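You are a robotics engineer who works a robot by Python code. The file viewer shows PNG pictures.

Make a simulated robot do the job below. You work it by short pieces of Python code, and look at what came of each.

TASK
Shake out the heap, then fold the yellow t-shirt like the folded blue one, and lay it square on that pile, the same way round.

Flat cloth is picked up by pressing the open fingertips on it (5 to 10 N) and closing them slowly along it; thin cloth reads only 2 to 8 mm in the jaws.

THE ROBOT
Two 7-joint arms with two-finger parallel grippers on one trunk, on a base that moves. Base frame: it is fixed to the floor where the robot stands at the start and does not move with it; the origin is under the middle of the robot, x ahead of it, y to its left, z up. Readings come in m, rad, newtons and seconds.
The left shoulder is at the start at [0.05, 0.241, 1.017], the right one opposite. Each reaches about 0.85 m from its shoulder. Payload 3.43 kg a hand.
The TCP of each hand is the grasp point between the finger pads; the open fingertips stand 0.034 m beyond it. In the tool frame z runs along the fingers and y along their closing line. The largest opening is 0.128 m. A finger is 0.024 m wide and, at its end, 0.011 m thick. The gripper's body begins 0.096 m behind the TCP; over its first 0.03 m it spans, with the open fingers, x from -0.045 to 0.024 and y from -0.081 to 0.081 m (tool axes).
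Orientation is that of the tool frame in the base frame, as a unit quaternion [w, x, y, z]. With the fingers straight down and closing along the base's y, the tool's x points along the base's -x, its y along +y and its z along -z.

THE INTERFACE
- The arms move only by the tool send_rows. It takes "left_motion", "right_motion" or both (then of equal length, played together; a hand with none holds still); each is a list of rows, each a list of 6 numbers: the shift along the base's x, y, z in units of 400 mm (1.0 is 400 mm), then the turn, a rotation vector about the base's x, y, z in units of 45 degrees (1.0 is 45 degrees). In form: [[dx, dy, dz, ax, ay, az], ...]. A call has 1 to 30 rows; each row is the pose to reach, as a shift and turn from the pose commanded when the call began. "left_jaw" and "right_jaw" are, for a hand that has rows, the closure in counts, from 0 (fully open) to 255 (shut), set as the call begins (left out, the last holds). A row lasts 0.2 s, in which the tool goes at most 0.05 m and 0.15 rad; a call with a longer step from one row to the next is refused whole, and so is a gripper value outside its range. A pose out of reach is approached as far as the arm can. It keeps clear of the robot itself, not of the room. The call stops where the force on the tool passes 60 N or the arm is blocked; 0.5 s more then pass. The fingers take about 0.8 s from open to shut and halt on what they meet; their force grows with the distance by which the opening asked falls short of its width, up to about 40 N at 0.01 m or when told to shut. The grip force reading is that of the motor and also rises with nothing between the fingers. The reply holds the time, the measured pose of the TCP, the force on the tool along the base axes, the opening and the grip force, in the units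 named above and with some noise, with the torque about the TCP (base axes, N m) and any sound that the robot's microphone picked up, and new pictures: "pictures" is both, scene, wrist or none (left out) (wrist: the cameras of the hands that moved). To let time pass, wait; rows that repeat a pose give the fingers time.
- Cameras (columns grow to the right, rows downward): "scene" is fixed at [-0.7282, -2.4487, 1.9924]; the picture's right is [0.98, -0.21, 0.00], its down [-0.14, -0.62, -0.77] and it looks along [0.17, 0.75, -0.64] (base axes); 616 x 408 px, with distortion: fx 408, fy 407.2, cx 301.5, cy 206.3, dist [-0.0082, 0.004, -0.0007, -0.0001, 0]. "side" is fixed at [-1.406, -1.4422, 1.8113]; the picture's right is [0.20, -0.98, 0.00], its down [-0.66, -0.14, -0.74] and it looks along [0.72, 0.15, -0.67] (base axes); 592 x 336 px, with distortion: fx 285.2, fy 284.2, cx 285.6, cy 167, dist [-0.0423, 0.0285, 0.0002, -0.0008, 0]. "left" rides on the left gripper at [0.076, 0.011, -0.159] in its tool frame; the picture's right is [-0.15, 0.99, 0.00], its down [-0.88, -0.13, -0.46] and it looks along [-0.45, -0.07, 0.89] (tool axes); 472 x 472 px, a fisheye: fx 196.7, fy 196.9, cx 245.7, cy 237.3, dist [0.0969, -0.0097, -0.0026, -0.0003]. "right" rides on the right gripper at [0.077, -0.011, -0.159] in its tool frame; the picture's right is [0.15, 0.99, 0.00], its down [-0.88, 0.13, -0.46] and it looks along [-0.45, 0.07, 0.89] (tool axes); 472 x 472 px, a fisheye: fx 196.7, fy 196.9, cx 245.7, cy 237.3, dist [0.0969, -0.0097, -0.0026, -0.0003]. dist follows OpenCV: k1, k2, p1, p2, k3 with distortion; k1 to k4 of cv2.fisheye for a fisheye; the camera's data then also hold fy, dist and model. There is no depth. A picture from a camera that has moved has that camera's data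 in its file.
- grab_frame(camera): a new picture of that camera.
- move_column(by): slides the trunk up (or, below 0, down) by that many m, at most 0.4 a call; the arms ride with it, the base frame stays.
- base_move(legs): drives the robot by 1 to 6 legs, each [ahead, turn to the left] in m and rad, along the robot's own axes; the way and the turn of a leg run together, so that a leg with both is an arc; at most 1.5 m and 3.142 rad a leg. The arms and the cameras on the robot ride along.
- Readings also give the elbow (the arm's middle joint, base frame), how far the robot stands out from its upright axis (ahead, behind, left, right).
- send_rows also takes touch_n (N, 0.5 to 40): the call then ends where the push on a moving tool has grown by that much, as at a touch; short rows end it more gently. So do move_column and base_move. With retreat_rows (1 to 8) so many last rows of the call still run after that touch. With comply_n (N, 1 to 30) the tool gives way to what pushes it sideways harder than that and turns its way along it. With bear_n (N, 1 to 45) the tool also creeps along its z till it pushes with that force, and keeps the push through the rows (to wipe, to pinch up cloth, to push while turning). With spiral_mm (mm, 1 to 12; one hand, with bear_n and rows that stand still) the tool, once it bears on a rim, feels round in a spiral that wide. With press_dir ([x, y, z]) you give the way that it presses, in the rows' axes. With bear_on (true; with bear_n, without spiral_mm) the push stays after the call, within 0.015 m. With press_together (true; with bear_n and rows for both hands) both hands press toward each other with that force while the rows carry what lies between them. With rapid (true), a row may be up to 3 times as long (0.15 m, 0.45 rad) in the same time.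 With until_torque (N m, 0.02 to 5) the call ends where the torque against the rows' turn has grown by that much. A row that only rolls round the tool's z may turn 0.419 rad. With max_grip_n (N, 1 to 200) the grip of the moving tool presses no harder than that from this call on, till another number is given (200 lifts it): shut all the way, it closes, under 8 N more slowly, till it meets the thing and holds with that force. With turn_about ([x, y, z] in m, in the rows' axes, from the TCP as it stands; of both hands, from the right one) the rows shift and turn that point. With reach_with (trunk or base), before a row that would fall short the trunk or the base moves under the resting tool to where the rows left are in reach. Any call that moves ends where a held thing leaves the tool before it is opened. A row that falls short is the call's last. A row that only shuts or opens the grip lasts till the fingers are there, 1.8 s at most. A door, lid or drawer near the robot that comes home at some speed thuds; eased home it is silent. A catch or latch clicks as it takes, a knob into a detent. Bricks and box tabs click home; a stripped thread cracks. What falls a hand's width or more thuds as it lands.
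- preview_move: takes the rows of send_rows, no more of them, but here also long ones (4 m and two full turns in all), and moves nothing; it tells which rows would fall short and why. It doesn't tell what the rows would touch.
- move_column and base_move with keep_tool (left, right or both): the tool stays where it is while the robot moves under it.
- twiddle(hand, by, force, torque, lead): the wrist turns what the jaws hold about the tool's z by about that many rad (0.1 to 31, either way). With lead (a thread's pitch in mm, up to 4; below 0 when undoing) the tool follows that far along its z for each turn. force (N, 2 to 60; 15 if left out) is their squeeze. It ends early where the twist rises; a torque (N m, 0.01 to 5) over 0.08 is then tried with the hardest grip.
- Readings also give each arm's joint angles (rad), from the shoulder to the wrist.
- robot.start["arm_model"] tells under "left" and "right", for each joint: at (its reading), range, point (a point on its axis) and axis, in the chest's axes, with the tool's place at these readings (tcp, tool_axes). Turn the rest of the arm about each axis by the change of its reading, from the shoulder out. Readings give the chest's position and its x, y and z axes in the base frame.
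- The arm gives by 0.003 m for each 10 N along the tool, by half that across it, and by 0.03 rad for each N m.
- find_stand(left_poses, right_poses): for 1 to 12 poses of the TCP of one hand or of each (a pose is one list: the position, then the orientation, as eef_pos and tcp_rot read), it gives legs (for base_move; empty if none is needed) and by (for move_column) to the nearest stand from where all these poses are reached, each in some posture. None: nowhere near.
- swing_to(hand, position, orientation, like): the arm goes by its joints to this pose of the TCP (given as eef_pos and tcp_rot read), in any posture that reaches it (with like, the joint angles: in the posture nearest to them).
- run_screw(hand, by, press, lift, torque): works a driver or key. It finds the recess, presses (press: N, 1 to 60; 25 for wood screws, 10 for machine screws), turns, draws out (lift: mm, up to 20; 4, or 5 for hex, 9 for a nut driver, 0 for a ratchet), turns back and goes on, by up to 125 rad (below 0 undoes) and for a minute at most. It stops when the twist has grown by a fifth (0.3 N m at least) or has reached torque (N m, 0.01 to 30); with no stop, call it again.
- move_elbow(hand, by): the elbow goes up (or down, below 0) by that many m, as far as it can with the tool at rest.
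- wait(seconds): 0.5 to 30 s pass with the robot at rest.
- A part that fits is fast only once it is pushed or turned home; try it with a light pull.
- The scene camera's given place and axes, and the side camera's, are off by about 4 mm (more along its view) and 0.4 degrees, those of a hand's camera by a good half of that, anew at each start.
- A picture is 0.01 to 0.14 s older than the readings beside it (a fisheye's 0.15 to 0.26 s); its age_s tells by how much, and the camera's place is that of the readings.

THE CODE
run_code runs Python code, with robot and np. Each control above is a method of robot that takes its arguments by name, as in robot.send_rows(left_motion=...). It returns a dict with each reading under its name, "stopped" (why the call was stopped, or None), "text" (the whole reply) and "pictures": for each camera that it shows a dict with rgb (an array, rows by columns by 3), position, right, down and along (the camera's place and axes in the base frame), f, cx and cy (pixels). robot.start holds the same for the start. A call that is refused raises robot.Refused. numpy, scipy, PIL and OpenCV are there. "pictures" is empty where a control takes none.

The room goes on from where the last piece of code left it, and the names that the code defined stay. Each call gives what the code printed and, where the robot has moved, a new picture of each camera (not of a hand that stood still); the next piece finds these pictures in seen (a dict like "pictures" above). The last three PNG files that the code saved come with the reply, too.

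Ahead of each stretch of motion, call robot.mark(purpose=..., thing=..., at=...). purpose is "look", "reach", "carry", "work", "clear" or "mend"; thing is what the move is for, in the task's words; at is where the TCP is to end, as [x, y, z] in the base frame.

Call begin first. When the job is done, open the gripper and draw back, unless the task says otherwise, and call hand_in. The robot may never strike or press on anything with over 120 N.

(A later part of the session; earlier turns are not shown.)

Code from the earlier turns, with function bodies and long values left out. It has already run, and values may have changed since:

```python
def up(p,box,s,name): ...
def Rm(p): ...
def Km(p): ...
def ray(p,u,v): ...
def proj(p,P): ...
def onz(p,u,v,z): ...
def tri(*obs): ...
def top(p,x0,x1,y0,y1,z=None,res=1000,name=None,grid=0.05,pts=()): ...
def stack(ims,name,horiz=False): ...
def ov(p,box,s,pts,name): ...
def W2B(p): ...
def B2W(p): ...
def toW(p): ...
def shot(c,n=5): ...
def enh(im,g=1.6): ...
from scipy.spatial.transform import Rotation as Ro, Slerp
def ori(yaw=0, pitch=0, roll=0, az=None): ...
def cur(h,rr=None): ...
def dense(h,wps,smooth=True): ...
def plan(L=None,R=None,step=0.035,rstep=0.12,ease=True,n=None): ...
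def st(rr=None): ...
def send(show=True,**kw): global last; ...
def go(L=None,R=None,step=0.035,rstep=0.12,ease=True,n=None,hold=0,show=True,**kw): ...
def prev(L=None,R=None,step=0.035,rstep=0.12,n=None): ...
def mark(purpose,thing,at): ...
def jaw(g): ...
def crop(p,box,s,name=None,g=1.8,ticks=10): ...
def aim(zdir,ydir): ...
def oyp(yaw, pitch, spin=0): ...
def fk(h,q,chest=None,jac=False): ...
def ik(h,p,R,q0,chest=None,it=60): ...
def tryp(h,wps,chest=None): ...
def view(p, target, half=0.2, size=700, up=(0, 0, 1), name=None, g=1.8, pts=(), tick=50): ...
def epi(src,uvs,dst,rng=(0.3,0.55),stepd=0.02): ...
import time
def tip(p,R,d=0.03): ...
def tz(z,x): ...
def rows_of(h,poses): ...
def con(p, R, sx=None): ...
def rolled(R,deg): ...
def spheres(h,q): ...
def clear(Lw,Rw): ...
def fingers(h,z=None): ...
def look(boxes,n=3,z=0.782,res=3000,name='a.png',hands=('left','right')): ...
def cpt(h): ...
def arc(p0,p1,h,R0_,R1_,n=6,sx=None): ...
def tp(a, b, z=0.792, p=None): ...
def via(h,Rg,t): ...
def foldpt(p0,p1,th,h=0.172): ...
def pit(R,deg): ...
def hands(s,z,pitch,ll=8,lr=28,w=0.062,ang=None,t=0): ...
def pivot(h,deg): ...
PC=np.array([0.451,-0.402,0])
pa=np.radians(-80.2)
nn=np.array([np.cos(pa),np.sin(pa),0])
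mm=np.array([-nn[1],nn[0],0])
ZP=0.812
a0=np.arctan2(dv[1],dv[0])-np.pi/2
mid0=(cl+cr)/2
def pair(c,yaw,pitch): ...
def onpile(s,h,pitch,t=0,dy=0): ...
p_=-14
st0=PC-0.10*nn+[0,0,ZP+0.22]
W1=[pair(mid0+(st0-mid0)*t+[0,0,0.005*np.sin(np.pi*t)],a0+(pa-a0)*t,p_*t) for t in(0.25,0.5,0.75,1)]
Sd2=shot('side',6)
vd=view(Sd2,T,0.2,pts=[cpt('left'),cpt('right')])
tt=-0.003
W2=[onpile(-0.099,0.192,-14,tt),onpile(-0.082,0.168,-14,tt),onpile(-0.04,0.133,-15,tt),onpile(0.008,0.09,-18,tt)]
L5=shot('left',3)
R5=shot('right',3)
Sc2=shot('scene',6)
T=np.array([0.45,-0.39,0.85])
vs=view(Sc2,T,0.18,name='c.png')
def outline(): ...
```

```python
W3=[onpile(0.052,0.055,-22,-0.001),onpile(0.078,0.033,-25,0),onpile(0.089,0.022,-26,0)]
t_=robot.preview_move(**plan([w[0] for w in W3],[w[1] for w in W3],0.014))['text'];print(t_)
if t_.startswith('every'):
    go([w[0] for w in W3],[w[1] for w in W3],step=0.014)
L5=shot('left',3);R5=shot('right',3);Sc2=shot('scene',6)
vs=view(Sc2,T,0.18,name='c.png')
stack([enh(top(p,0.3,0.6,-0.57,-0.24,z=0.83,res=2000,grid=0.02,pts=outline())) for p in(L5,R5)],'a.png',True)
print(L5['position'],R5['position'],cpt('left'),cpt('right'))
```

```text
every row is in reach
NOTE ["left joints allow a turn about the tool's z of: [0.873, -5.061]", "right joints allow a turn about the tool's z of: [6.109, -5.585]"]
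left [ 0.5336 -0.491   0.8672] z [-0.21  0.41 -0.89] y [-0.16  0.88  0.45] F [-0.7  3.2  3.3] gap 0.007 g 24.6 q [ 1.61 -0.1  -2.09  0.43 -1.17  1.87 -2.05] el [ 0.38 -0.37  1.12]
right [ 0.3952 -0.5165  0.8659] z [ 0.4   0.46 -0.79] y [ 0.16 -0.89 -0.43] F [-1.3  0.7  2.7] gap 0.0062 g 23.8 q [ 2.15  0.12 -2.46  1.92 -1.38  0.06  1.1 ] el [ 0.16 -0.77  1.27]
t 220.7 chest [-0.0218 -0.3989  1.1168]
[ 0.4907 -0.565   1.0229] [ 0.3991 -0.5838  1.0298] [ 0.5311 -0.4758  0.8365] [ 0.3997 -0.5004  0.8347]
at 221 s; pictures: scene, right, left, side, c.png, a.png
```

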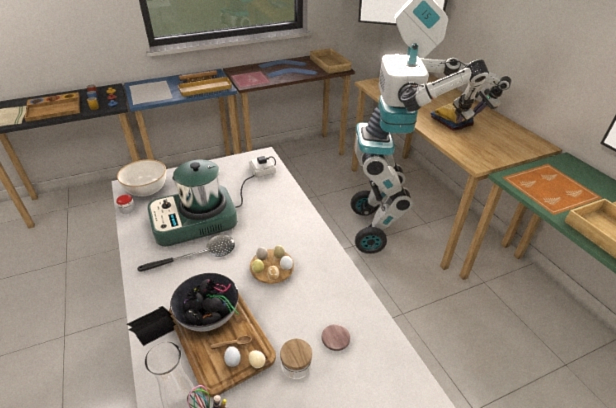

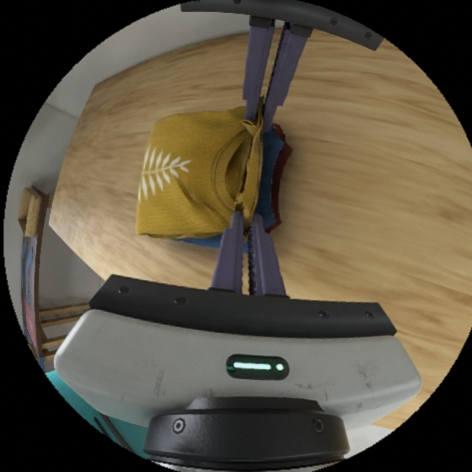

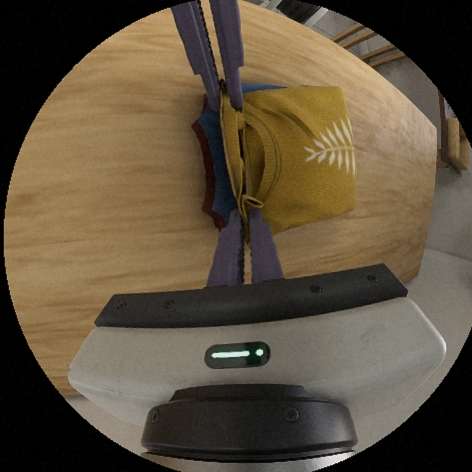

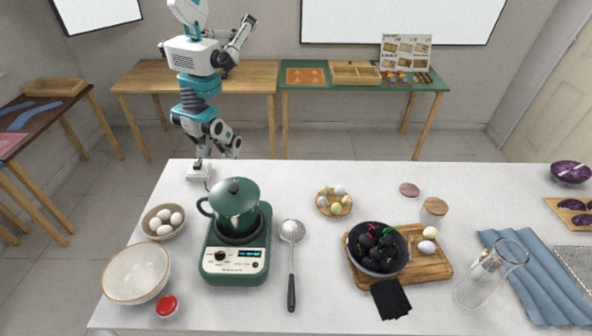

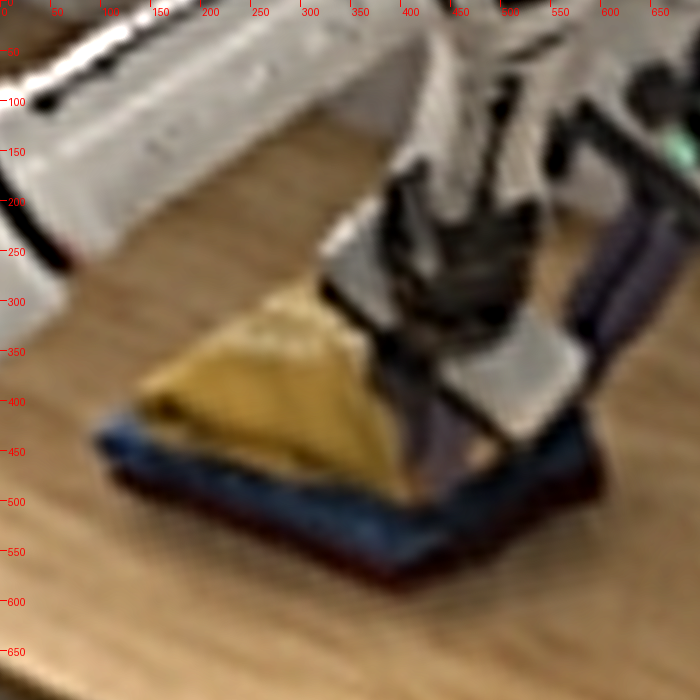

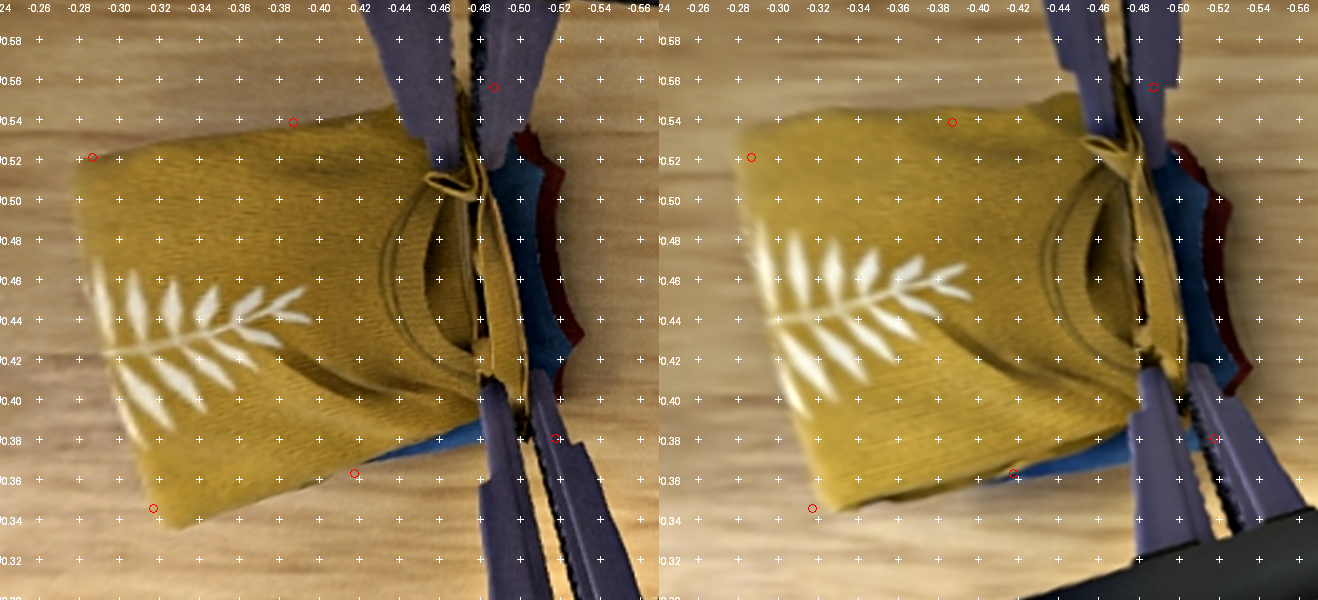

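```python
w=onpile(0.086,0.026,-26,-0.008)
go([w[0]],[w[1]],n=3,ease=False,show=False)
mark("clear","folded yellow t-shirt",onpile(0.10,0.16,-8)[1][0])
w=onpile(0.086,0.029,-26,-0.008)
go([w[0]],[w[1]],n=2,ease=False,left_jaw=jaw(0.022),right_jaw=jaw(0.022),max_grip_n=200,show=False)
W4=[onpile(0.102,0.034,-22,-0.008),onpile(0.118,0.046,-16,-0.008),onpile(0.115,0.09,-10,-0.008),onpile(0.09,0.15,-4,-0.008)]
t_=robot.preview_move(**plan([w[0] for w in W4],[w[1] for w in W4],0.018))['text'];print(t_)
go([w[0] for w in W4],[w[1] for w in W4],step=0.018)
L5=shot('left',4);R5=shot('right',4);Sc2=shot('scene',6)
vs=view(Sc2,T,0.18,name='c.png')
stack([enh(top(p,0.3,0.6,-0.57,-0.24,z=0.83,res=2000,grid=0.02,pts=outline())) for p in(L5,R5)],'a.png',True)
print(L5['position'],R5['position'])
```

```text
NOTE ["left joints allow a turn about the tool's z of: [1.047, -5.061]", "right joints allow a turn about the tool's z of: [6.109, -5.585]"]
NOTE ["left joints allow a turn about the tool's z of: [1.047, -5.061]", "right joints allow a turn about the tool's z of: [6.109, -5.585]"]
every row is in reach
NOTE ["left joints allow a turn about the tool's z of: [1.222, -5.061]", "right joints allow a turn about the tool's z of: [3.142, -4.014]"]
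left [ 0.5244 -0.4834  0.9958] z [-0.15  0.04 -0.99] y [-0.18  0.98  0.07] F [ 0.3 -0.7  0.3] gap 0.0219 g 0.1 q [ 1.96  0.36 -1.91  1.12 -1.04  1.66 -1.83] el [ 0.41 -0.23  1.22]
right [ 0.3852 -0.5072  0.9963] z [ 0.45  0.13 -0.88] y [ 0.17 -0.98 -0.06] F [-0.7 -1.9 -0.5] gap 0.0221 g 0.1 q [ 2.46  0.1  -2.13  1.94 -1.2   0.65  1.06] el [ 0.11 -0.74  1.35]
t 225.3 chest [-0.0211 -0.3997  1.1162]
[ 0.4703 -0.4933  1.165 ] [ 0.3789 -0.5077  1.1732]
at 225 s; pictures: scene, right, left, side, c.png, a.png
```

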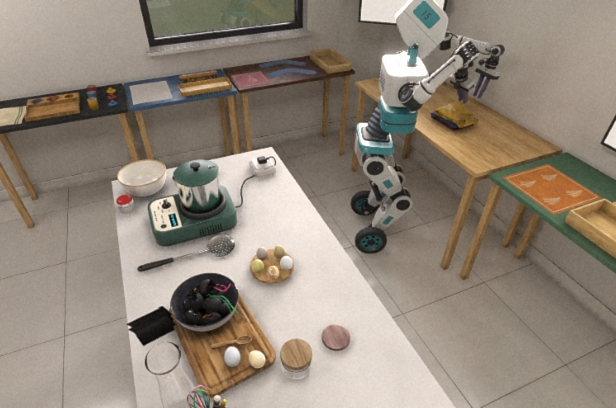

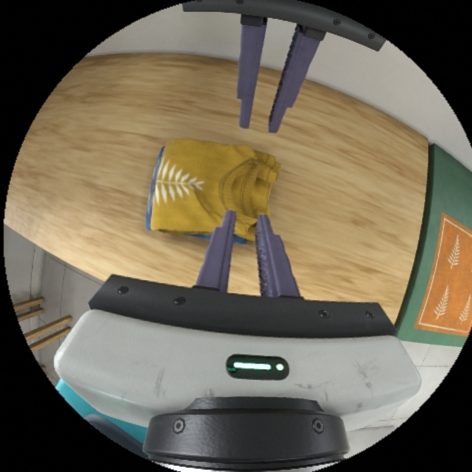

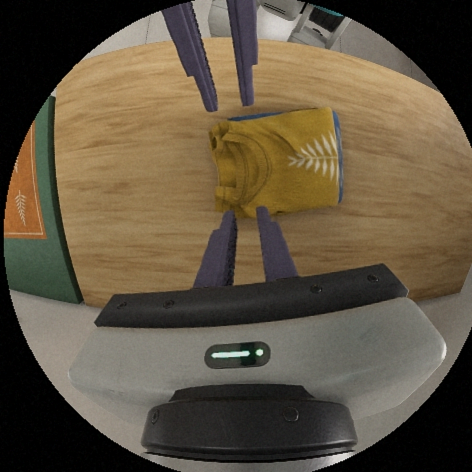

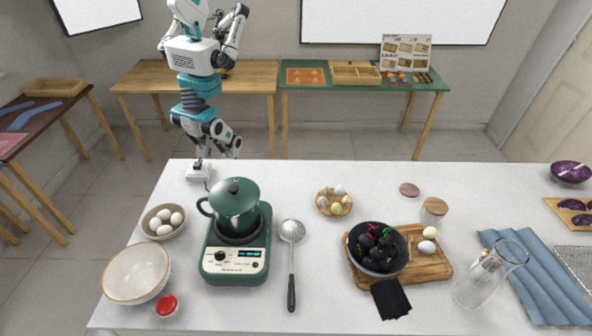

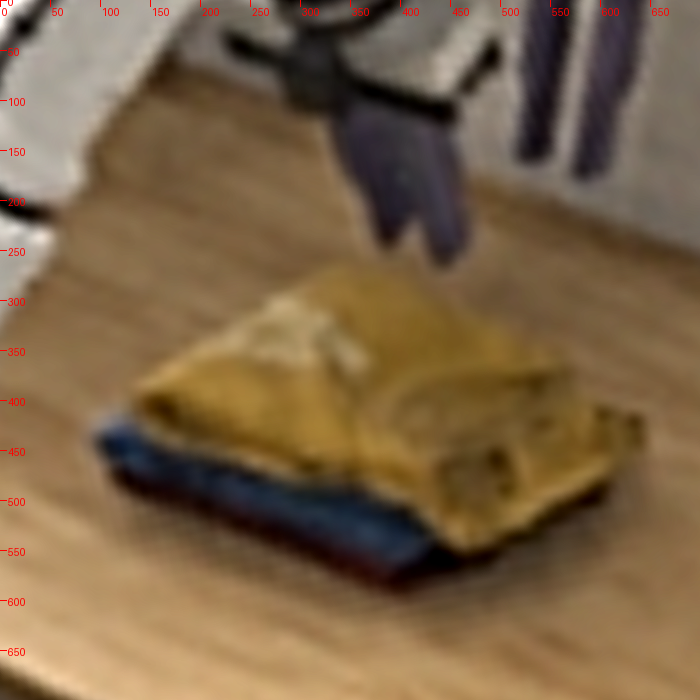

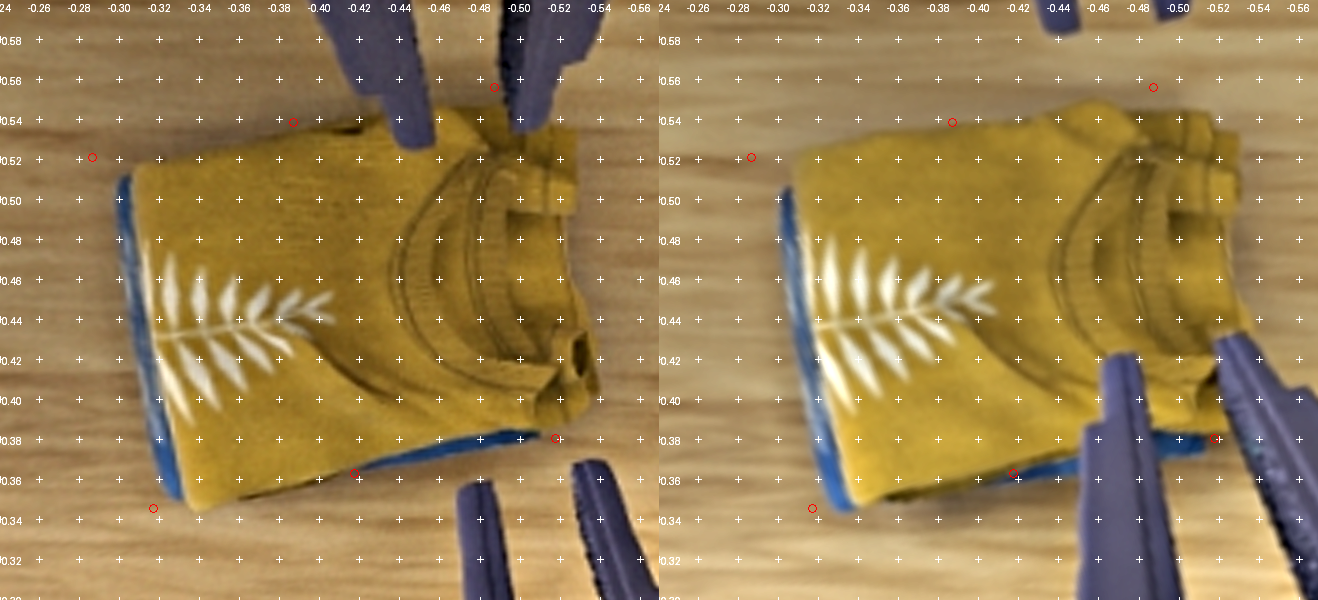

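```python
def ST(X): d=np.array(X)-PC; return np.array([d@nn,d@mm,X[2]])
L5=shot('left',8);R5=shot('right',8);Sc2=shot('scene',10)
Tc=PC+[0,0,0.83]
vl=view(L5,Tc,0.16,up=mm,g=2);vr=view(R5,Tc,0.16,up=mm,g=2);vs=view(Sc2,Tc,0.16,g=2,name='c.png')
stack([vl['im'],vr['im']],'a.png',True)
```

```text
at 225 s; pictures: c.png, a.png
```

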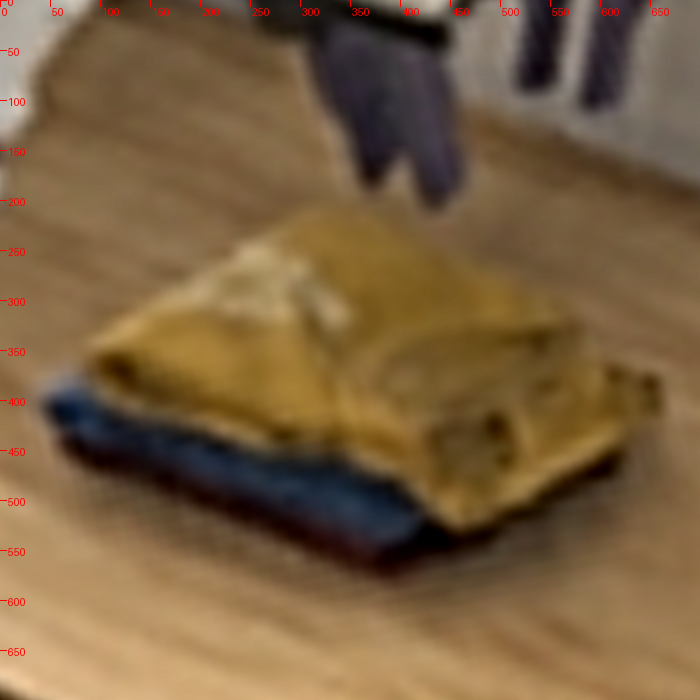

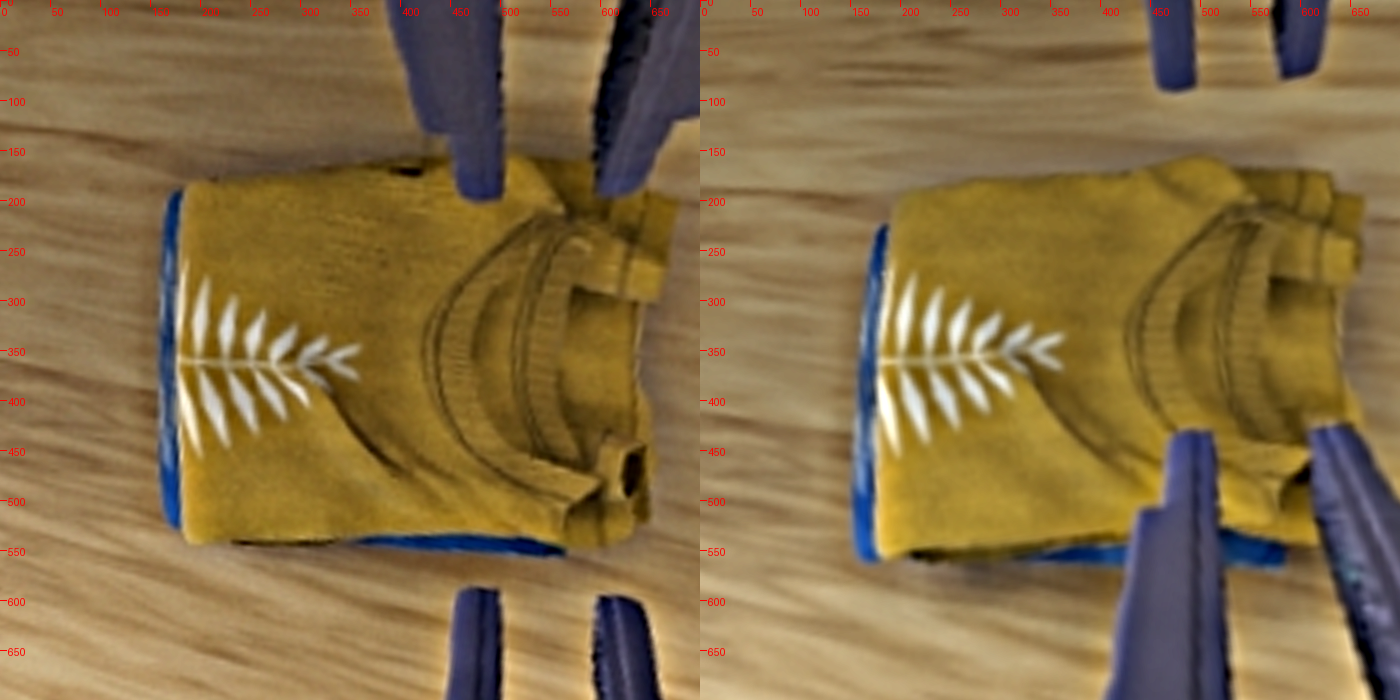

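```python
for n,a,b in [('blue fold near',(170,527),(163,560)),('blue fold far',(175,191),(183,227)),('y fold near',(192,543),(185,558)),('y fold far',(187,185),(200,195)),('stem at fold',(179,362),(178,362)),('stem mid',(240,363),(240,360)),('leaf tip',(360,346),(365,334)),('front neck',(425,350),(427,345)),('back neck',(567,350),(567,345)),('hem mid',(636,350),(638,350)),('hem far',(678,200),(665,199)),('hem flap',(655,300),(655,272)),('neck near',(598,482),(608,452)),('sh far',(515,155),(505,157))]:
    X,e=tri((vl,*a),(vr,*b)); print(n,ST(X),e)
```

```text
blue fold near [-0.1024 -0.0932  0.807 ] [0.0017, 0.0017]
blue fold far [-0.1036  0.0836  0.8007] [0.0008, 0.0008]
y fold near [-0.0752 -0.0921  0.8368] [0.001, 0.001]
y fold far [-0.0677  0.0739  0.8549] [0.0011, 0.0011]
stem at fold [-0.0759 -0.0055  0.8498] [0.0, 0.0]
stem mid [-0.0466 -0.0058  0.8475] [0.0001, 0.0001]
leaf tip [0.0108 0.0019 0.8491] [0.001, 0.001]
front neck [0.0351 0.0001 0.8298] [0.0005, 0.0005]
back neck [0.0957 0.0001 0.8135] [0.0002, 0.0002]
hem mid [ 0.1265 -0.      0.796 ] [0.0007, 0.0007]
hem far [0.1415 0.0639 0.816 ] [0.0009, 0.0009]
hem flap [0.13   0.02   0.8461] [0.0016, 0.0016]
neck near [ 0.1077 -0.052   0.848 ] [0.0004, 0.0004]
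sh far [0.0743 0.0816 0.8401] [0.0001, 0.0001]
at 225 s; pictures: none, as the robot has not moved
```

```python
for p_,t_0 in((5,-0.007),(2,-0.007),(0,-0.007)):
    W5=[onpile(0.0,0.12,0,t_0),onpile(-0.068,0.07,p_,t_0),onpile(-0.068,0.0,p_,t_0),onpile(-0.085,0.012,0,t_0),onpile(-0.10,0.03,-4,t_0),onpile(-0.09,0.10,-10,t_0)]
    print(p_); prev([w[0] for w in W5],[w[1] for w in W5],step=0.025)
tryp('right',[w[1] for w in W5]);tryp('left',[w[0] for w in W5])
```

```text
5
right hand would fall short: row 8, 9, 10, 11, 12 (row 8: the arm would meet the robot's body; short by 0.011 m and 0.017 rad; another posture of the arm reaches the last pose; with reach_with the robot looks for a place from which the rows are in reach)
2
right hand would fall short: row 12 (row 12: the arm would meet the robot's body; short by 0.012 m and 0.035 rad; another posture of the arm reaches the last pose; with reach_with the robot looks for a place from which the rows are in reach)
0
right hand would fall short: row 12 (row 12: the arm would meet the robot's body; short by 0.006 m and 0.0 rad; another posture of the arm reaches the last pose; with reach_with the robot looks for a place from which the rows are in reach)
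right [ 0.371 -0.416  0.967] err 0.000 [ 2.24 -0.11 -1.86  1.85 -1.51  0.95  1.4 ] el [ 0.17 -0.69  1.3 ]
right [ 0.359 -0.349  0.917] err 0.000 [ 1.96 -0.3  -1.77  1.74 -1.76  1.16  1.54] el [ 0.22 -0.65  1.22]
right [ 0.359 -0.349  0.847] err 0.000 [ 1.66 -0.31 -1.81  1.72 -2.04  1.26  1.56] el [ 0.24 -0.66  1.14]
right [ 0.356 -0.332  0.859] err 0.000 [ 1.61 -0.34 -1.74  1.68 -2.05  1.34  1.52] el [ 0.24 -0.65  1.12]
right [ 0.354 -0.319  0.877] err 0.000 [ 1.62 -0.33 -1.7   1.7  -2.03  1.32  1.53] el [ 0.24 -0.65  1.13]
right [ 0.356 -0.333  0.946] err 0.000 [ 1.77 -0.21 -1.58  1.78 -1.86  1.25  1.51] el [ 0.23 -0.69  1.18]
left [ 0.51  -0.392  0.966] err 0.000 [ 1.96  0.74 -1.87  1.54 -1.15  1.58 -1.79] el [ 0.41 -0.12  1.2 ]
left [ 0.498 -0.325  0.916] err 0.000 [ 1.86  0.97 -1.85  1.73 -1.28  1.54 -1.81] el [ 0.39 -0.05  1.17]
left [ 0.498 -0.325  0.846] err 0.000 [ 1.67  0.97 -1.81  1.73 -1.41  1.44 -1.81] el [ 0.4  -0.05  1.13]
left [ 0.495 -0.308  0.858] err 0.000 [ 1.66  1.03 -1.76  1.77 -1.41  1.49 -1.83] el [ 0.39 -0.04  1.13]
left [ 0.493 -0.296  0.876] err 0.000 [ 1.7   1.02 -1.76  1.76 -1.4   1.58 -1.81] el [ 0.39 -0.04  1.14]
left [ 0.495 -0.309  0.946] err 0.000 [ 1.9   0.89 -1.84  1.67 -1.27  1.75 -1.77] el [ 0.4  -0.07  1.18]
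at 225 s; pictures: scene, side
```

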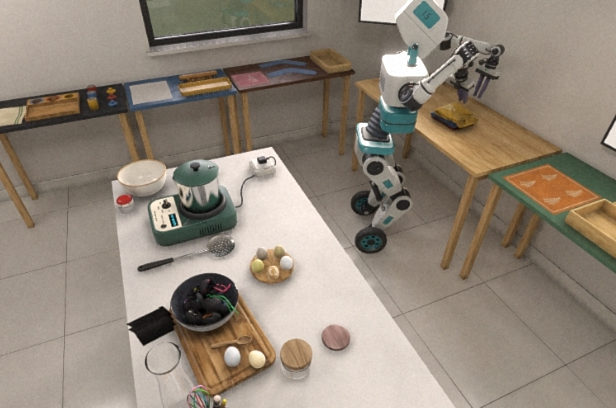

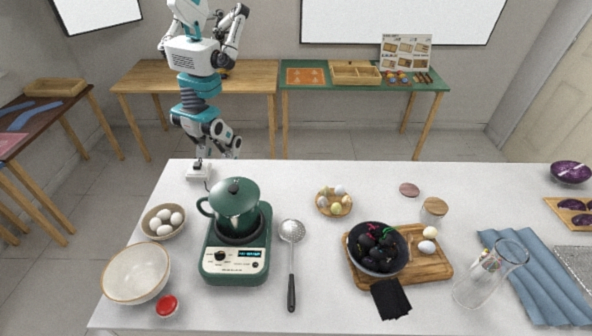

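```python
def hp(s,h,pitch,t=-0.007,w=0.06,ll=21,lr=15):
    Rz=Ro.from_euler('z',pa); c=PC+s*nn+t*mm+[0,0,ZP+h]
    return con(c+w*mm,Rz*pit(oyp(-90,ll,-180),pitch),-0.008),con(c-w*mm,Rz*pit(oyp(90,lr,180),pitch),-0.008)
W5=[hp(0.0,0.12,0),hp(-0.068,0.07,4),hp(-0.068,0.0,4),hp(-0.085,0.012,2),hp(-0.105,0.03,-4),hp(-0.10,0.10,-8)]
prev([w[0] for w in W5],[w[1] for w in W5],step=0.025);clear([w[0] for w in W5],[w[1] for w in W5])
```

```text
right hand would fall short: row 8, 9, 10, 11, 12, 13, 14, 15, 16 (row 8: the arm would meet the robot's body; short by 0.025 m and 0.017 rad; no clear posture reaches the last pose from here; it does with the tool turned by [0.244, 0.087, 0.07] rad about the base axes; with reach_with the robot looks for a place from which the rows are in reach)
gaps [0.043, 0.036, 0.036, 0.031, 0.031, 0.031, 0.031, 0.031, 0.031, 0.032, 0.036, 0.036]
at 225 s; pictures: scene, side
```

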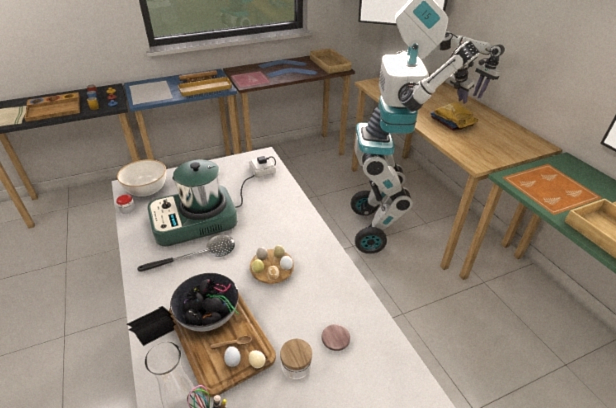

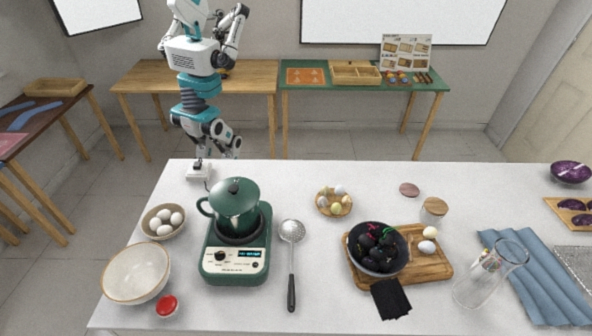

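```python
mark("mend","lay the folded yellow t-shirt square",onpile(-0.068,0.0,4,-0.007)[1][0])
last=robot.base_move(legs=[[0,0.23]]); st()
def hp(s,h,pitch,t=-0.007,w=0.062,ll=12,lr=26):
    Rz=Ro.from_euler('z',pa); c=PC+s*nn+t*mm+[0,0,ZP+h]
    return con(c+w*mm,Rz*pit(oyp(-90,ll,-180),pitch),-0.008),con(c-w*mm,Rz*pit(oyp(90,lr,180),pitch),-0.01)
W5=[hp(-0.068,0.065,4),hp(-0.068,0.0,4),hp(-0.085,0.012,2),hp(-0.11,0.03,-2),hp(-0.10,0.10,-4)]
t_=robot.preview_move(**plan([w[0] for w in W5],[w[1] for w in W5],0.025))['text'];print(t_)
clear([w[0] for w in W5],[w[1] for w in W5])
if t_.startswith('every'):
    go([W5[0][0]],[W5[0][1]],step=0.025,left_jaw=jaw(0.052),right_jaw=jaw(0.052))
L5=shot('left',4);R5=shot('right',4)
def ptop(p,z,s0=-0.14,s1=0.16,t0=-0.12,t1=0.12,res=2300,pts=()):
    q=dict(p); M=np.array([mm,-nn,[0,0,1]]); q['position']=M@(p['position']-PC)
    for k in('right','down','along'): q[k]=M@p[k]
    return enh(top(q,t0,t1,-s1,-s0,z=z,res=res,grid=0.02,pts=[M@(np.array(x)-PC) for x in pts]))
stack([ptop(p,0.825,pts=fingers('left')+fingers('right')) for p in(L5,R5)],'a.png',True)
print(ST(L5['position']),ST(R5['position']))
```

```text
left [ 0.5293 -0.36    0.9959] z [-0.16  0.01 -0.99] y [-0.39  0.92  0.07] F [ 0.6  0.9 -0.8] gap 0.0219 g 0.0 q [ 1.96  0.36 -1.91  1.12 -1.04  1.67 -1.83] el [ 0.36 -0.14  1.22]
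right [ 0.3986 -0.4144  0.9962] z [ 0.41  0.23 -0.88] y [ 0.39 -0.92 -0.06] F [-0.8 -0.9 -0.6] gap 0.0221 g 0.2 q [ 2.46  0.1  -2.13  1.94 -1.2   0.65  1.06] el [ 0.18 -0.7   1.35]
t 226.6 chest [-0.0213 -0.4     1.1162]
every row is in reach
gaps [0.048, 0.046, 0.046, 0.046, 0.046, 0.046, 0.046, 0.046, 0.046, 0.046]
NOTE ["left joints allow a turn about the tool's z of: [1.047, -5.236]", "right joints allow a turn about the tool's z of: [1.396, -4.538]"]
left [ 0.4925 -0.3233  0.912 ] z [-0.19 -0.11 -0.98] y [-0.17  0.98 -0.07] F [ 0.6  0.5 -1.1] gap 0.0518 g 0.1 q [ 1.83  0.62 -1.89  1.47 -1.12  1.45 -2.01] el [ 0.36 -0.06  1.18]
right [ 0.3648 -0.3453  0.9121] z [ 0.45  0.01 -0.9 ] y [ 0.17 -0.98  0.07] F [ 0.3 -1.8  0. ] gap 0.0521 g 0.0 q [ 1.85 -0.15 -1.74  1.81 -1.82  1.39  1.63] el [ 0.28 -0.64  1.2 ]
t 229.2 chest [-0.0212 -0.3996  1.1163]
[-0.0946  0.0109  1.0825] [-0.0937 -0.077   1.0875]
at 229 s; pictures: scene, right, left, side, a.png
```

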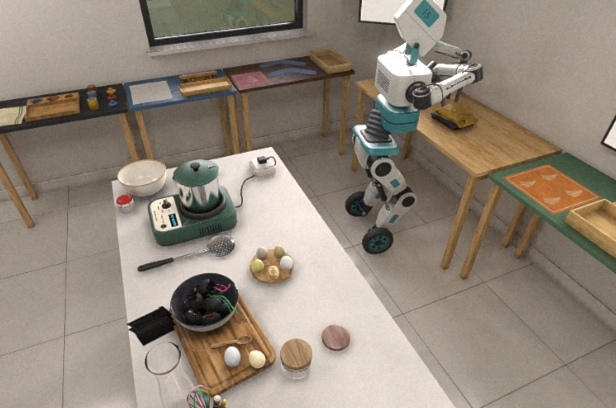

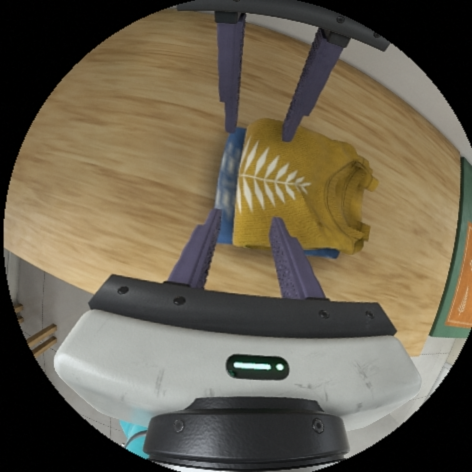

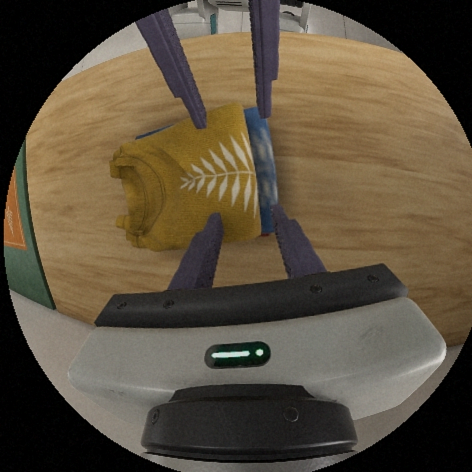

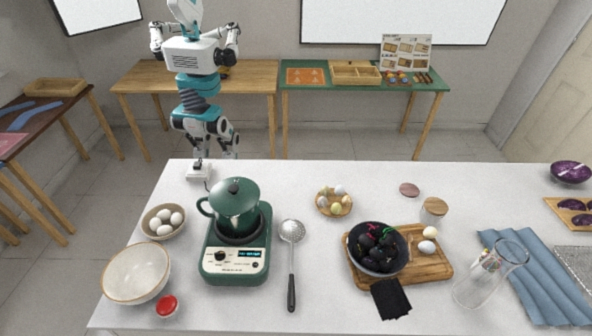

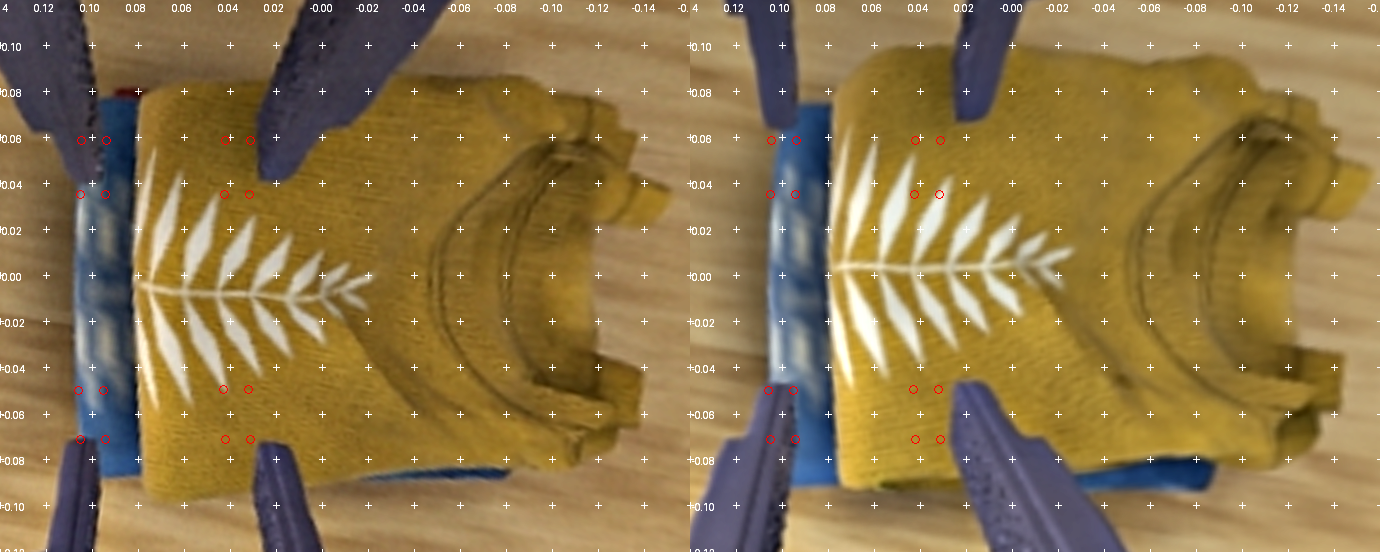

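```python
w=hp(-0.071,0.022,4); go([w[0]],[w[1]],step=0.012,ease=False,show=False)
w=hp(-0.071,0.002,4); go([w[0]],[w[1]],step=0.004,ease=False,touch_n=5)
for h in('left','right'): print(h,np.array(fingers(h))[:,2].round(4))
L5=shot('left',3);R5=shot('right',3);Sc2=shot('scene',6)
stack([ptop(p,0.82,pts=fingers('left')+fingers('right')) for p in(L5,R5)],'a.png',True)
view(Sc2,Tc,0.16,g=2,name='c.png');
```

```text
NOTE ["left joints allow a turn about the tool's z of: [1.047, -5.236]", "right joints allow a turn about the tool's z of: [1.92, -3.491]"]
NOTE ["left joints allow a turn about the tool's z of: [0.873, -5.236]", "right joints allow a turn about the tool's z of: [1.92, -3.316]", "stopped in row 4 (left hand): the force on the tool changed by as much as was asked; the commanded pose now lies on the row's line, as far along as the tool got"]
STOPPED stopped in row 4 (left hand): the force on the tool changed by as much as was asked; the commanded pose now lies on the row's line, as far along as the tool got
left [ 0.492  -0.321   0.8671] z [-0.19 -0.11 -0.98] y [-0.17  0.98 -0.07] F [-0.6  0.8  4.8] gap 0.0516 g 0.0 q [ 1.77  0.62 -1.93  1.47 -1.16  1.37 -2.03] el [ 0.36 -0.06  1.16]
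right [ 0.3647 -0.3424  0.8655] z [ 0.45  0.01 -0.89] y [ 0.17 -0.98  0.07] F [ 0.2 -2.1  3. ] gap 0.0521 g 0.1 q [ 1.77 -0.18 -1.83  1.79 -1.91  1.34  1.67] el [ 0.29 -0.63  1.17]
t 231.9 chest [-0.0217 -0.3996  1.1162]
left [0.8333 0.8341 0.8383 0.8391 0.8296 0.8288 0.8346 0.8338]
right [0.8279 0.8271 0.8384 0.8376 0.8317 0.8325 0.8423 0.8431]
at 232 s; pictures: scene, right, left, side, a.png, c.png
```

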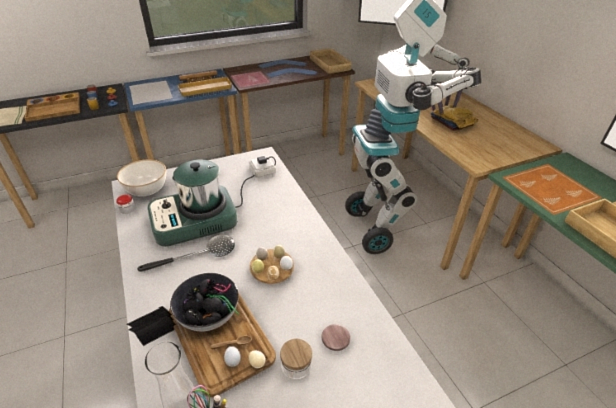

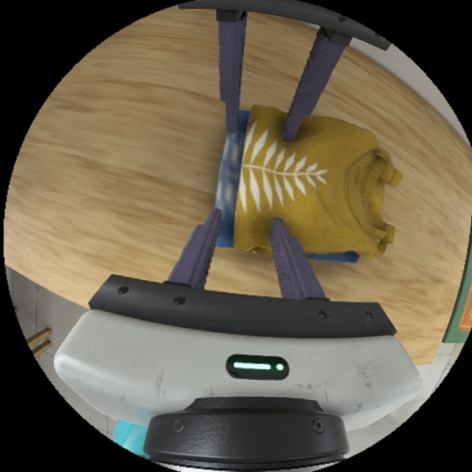

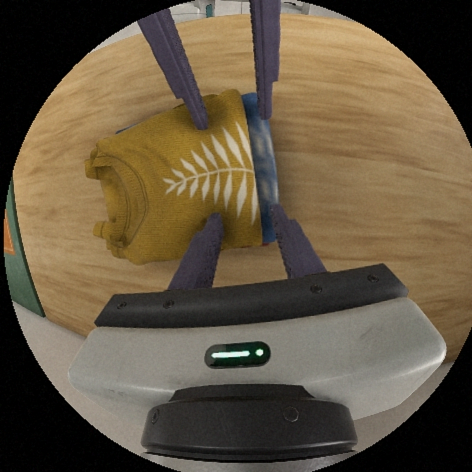

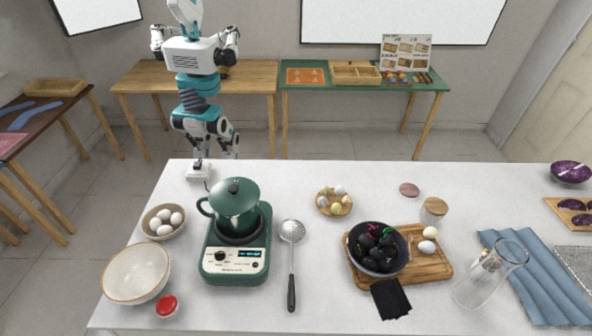

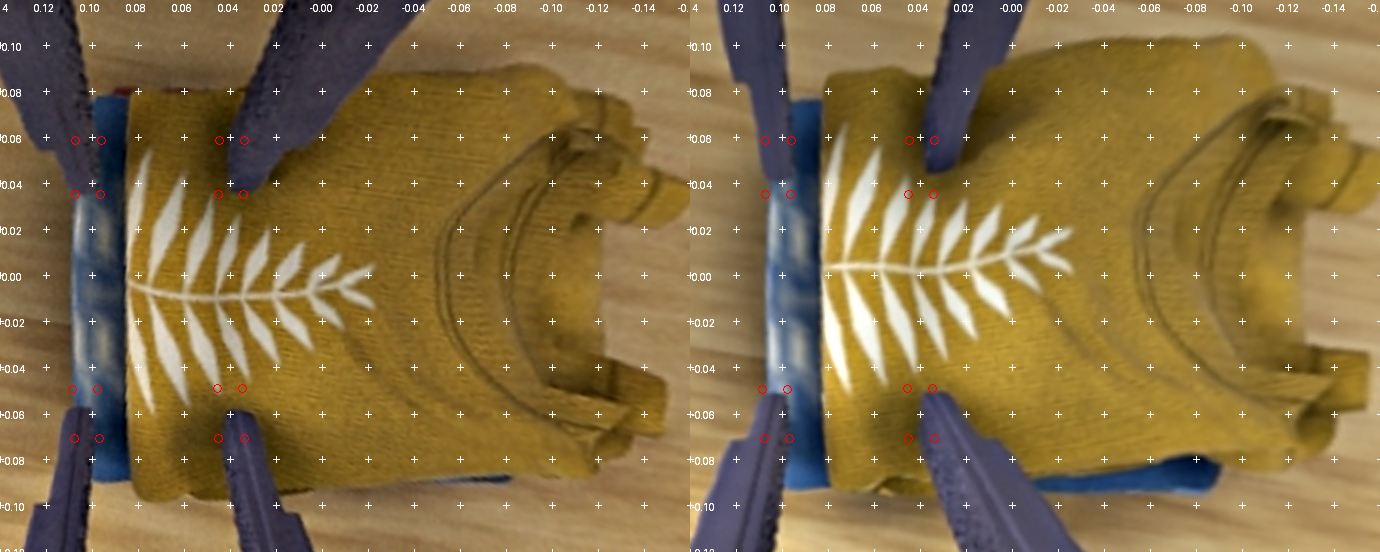

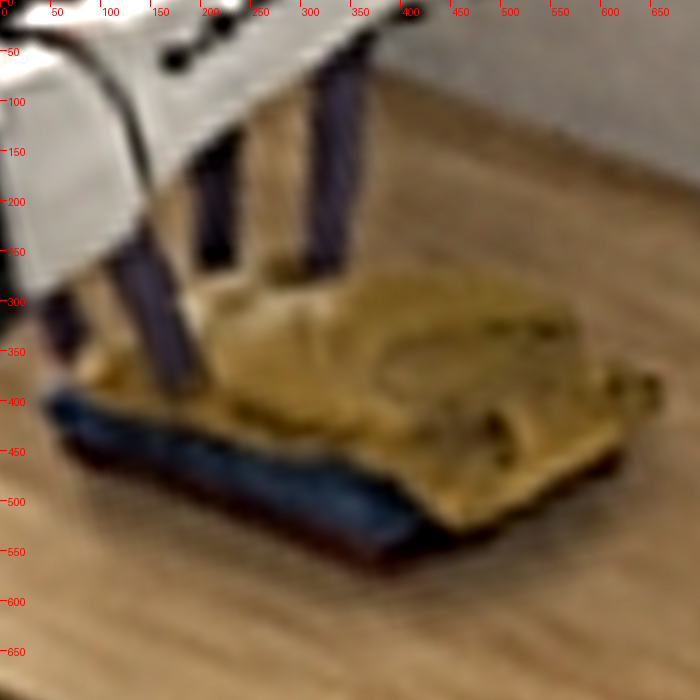

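```python
st()
for h in ('left','right'):
    print(h,[np.round(ST(x),4) for x in fingers(h)])
```

```text
STOPPED stopped in row 4 (left hand): the force on the tool changed by as much as was asked; the commanded pose now lies on the row's line, as far along as the tool got
left [ 0.492  -0.321   0.8671] z [-0.19 -0.11 -0.98] y [-0.17  0.98 -0.07] F [-0.6  0.8  4.8] gap 0.0516 g 0.0 q [ 1.77  0.62 -1.93  1.47 -1.16  1.37 -2.03] el [ 0.36 -0.06  1.16]
right [ 0.3647 -0.3424  0.8655] z [ 0.45  0.01 -0.89] y [ 0.17 -0.98  0.07] F [ 0.2 -2.1  3. ] gap 0.0521 g 0.1 q [ 1.77 -0.18 -1.83  1.79 -1.91  1.34  1.67] el [ 0.29 -0.63  1.17]
t 231.9 chest [-0.0217 -0.3996  1.1162]
left [array([-0.0445,  0.0588,  0.8333]), array([-0.0336,  0.0588,  0.8341]), array([-0.0449,  0.0354,  0.8383]), array([-0.0339,  0.0354,  0.8391]), array([-0.096 ,  0.0589,  0.8296]), array([-0.107 ,  0.0589,  0.8288]), array([-0.0964,  0.0354,  0.8346]), array([-0.1074,  0.0354,  0.8338])]
right [array([-0.0968, -0.0707,  0.8279]), array([-0.1077, -0.0708,  0.8271]), array([-0.0976, -0.0492,  0.8384]), array([-0.1086, -0.0492,  0.8376]), array([-0.0448, -0.0706,  0.8317]), array([-0.0338, -0.0706,  0.8325]), array([-0.0456, -0.0491,  0.8423]), array([-0.0347, -0.049 ,  0.8431])]
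at 232 s; pictures: none, as the robot has not moved
```

```python
pl=shot('left');pr=shot('right');ps=shot('scene');pd=shot('side')
from PIL import Image
print(type(pl), pl.keys() if isinstance(pl,dict) else None)
a=Image.fromarray(pl['rgb'].astype(np.uint8)).resize((944,944),Image.BICUBIC);b=Image.fromarray(pr['rgb'].astype(np.uint8)).resize((944,944),Image.BICUBIC)
im=Image.new('RGB',(1888,944));im.paste(a,(0,0));im.paste(b,(944,0));im.save('lr.png')
v1=view(ps,Tc,0.25);v2=view(pd,Tc,0.25)
print(type(v1))
stack([v1,v2],'sv.png',True)
```

```text
<class 'dict'> dict_keys(['position', 'right', 'down', 'along', 'f', 'cx', 'cy', 'fy', 'dist', 'model', 'age_s', 'rgb'])
<class 'dict'>
Traceback (most recent call last):
  File "code93", line 8, in <module>
    stack([v1,v2],'sv.png',True)
    ~~~~~^^^^^^^^^^^^^^^^^^^^^^^
  File "code3", line 25, in stack
    o=Image.new('RGB',(sum(i.width for i in ims),max(i.height for i in ims)));x=0
                       ~~~^^^^^^^^^^^^^^^^^^^^^^
  File "code3", line 25, in <genexpr>
    o=Image.new('RGB',(sum(i.width for i in ims),max(i.height for i in ims)));x=0
                           ^^^^^^^
AttributeError: 'dict' object has no attribute 'width'
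at 232 s; pictures: lr.png
```

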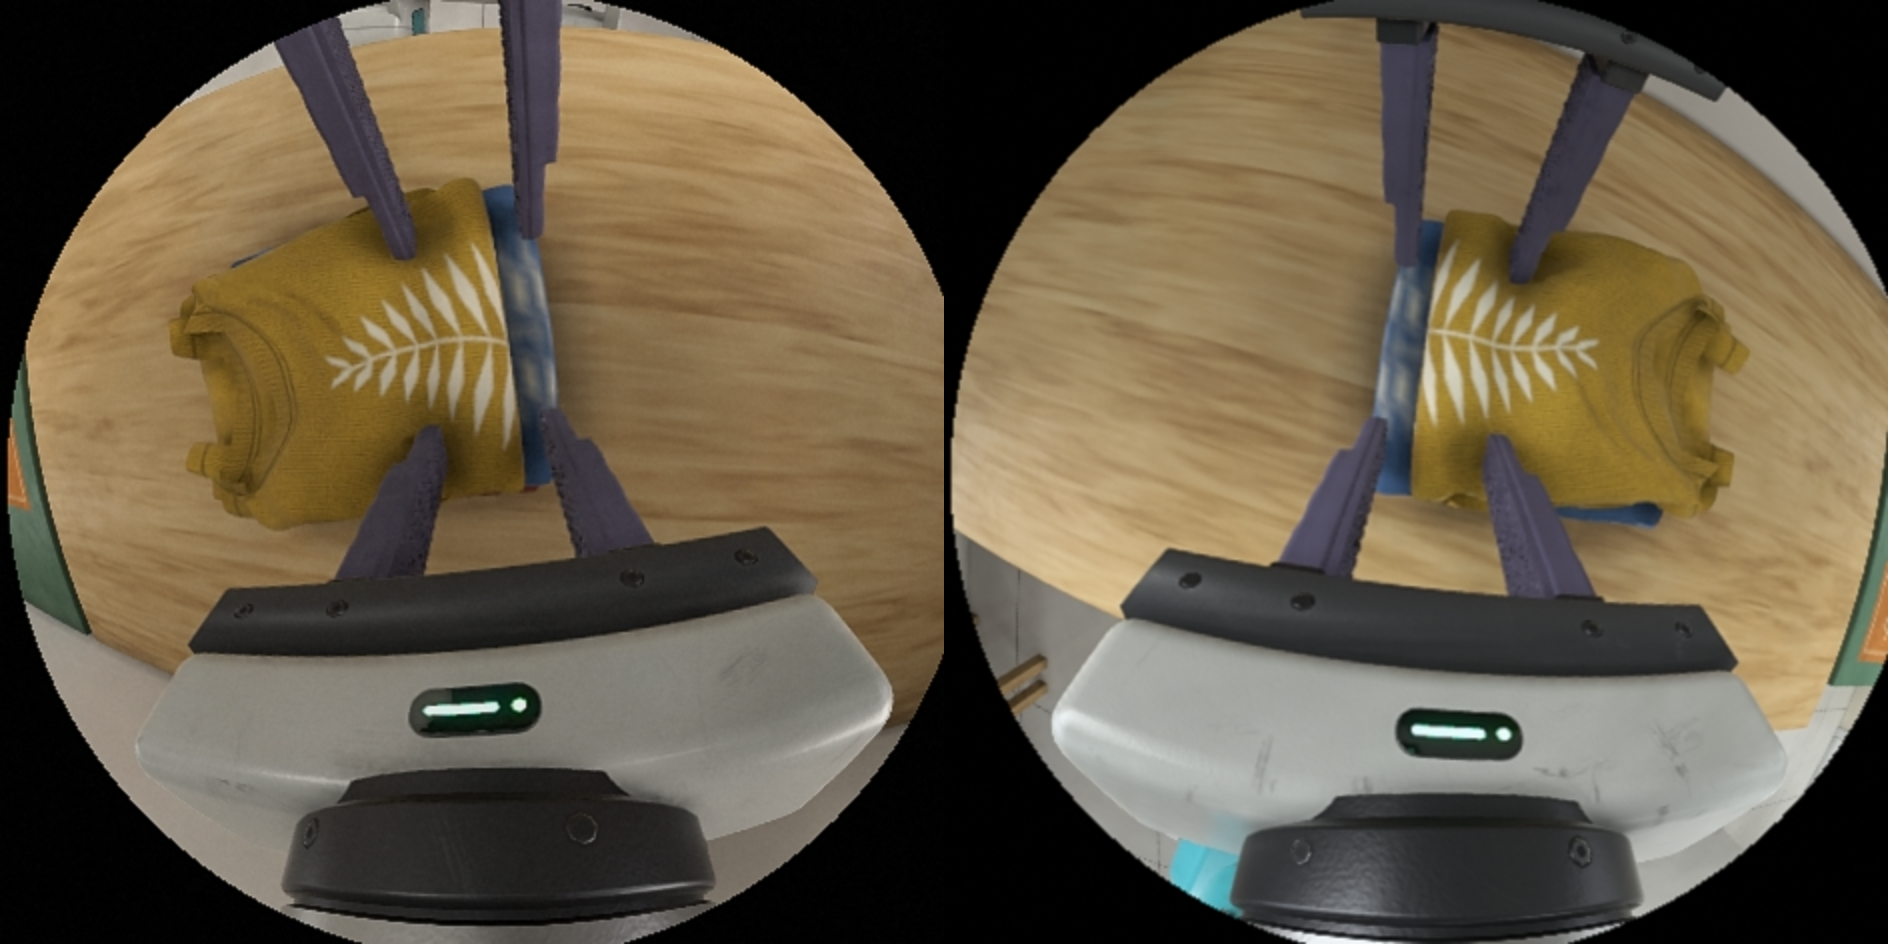

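```python
print(v1.keys())
k=[k for k,v in v1.items() if isinstance(v,Image.Image)][0]
v1=view(ps,Tc,0.2);v2=view(pd,Tc,0.2)
stack([v1[k],v2[k]],'sv.png',True)
f=hp(-0.071,0.02,4)
v3=view(pl,PC+(-0.08)*nn+np.array([0,0,0.825]),0.09);v4=view(pr,PC+(-0.08)*nn+np.array([0,0,0.825]),0.09)
stack([v3[k],v4[k]],'lr.png',True)
```

```text
dict_keys(['position', 'right', 'down', 'along', 'f', 'fy', 'cx', 'cy', 'dist', 'model', 'rgb', 'im'])
at 232 s; pictures: sv.png, lr.png
```

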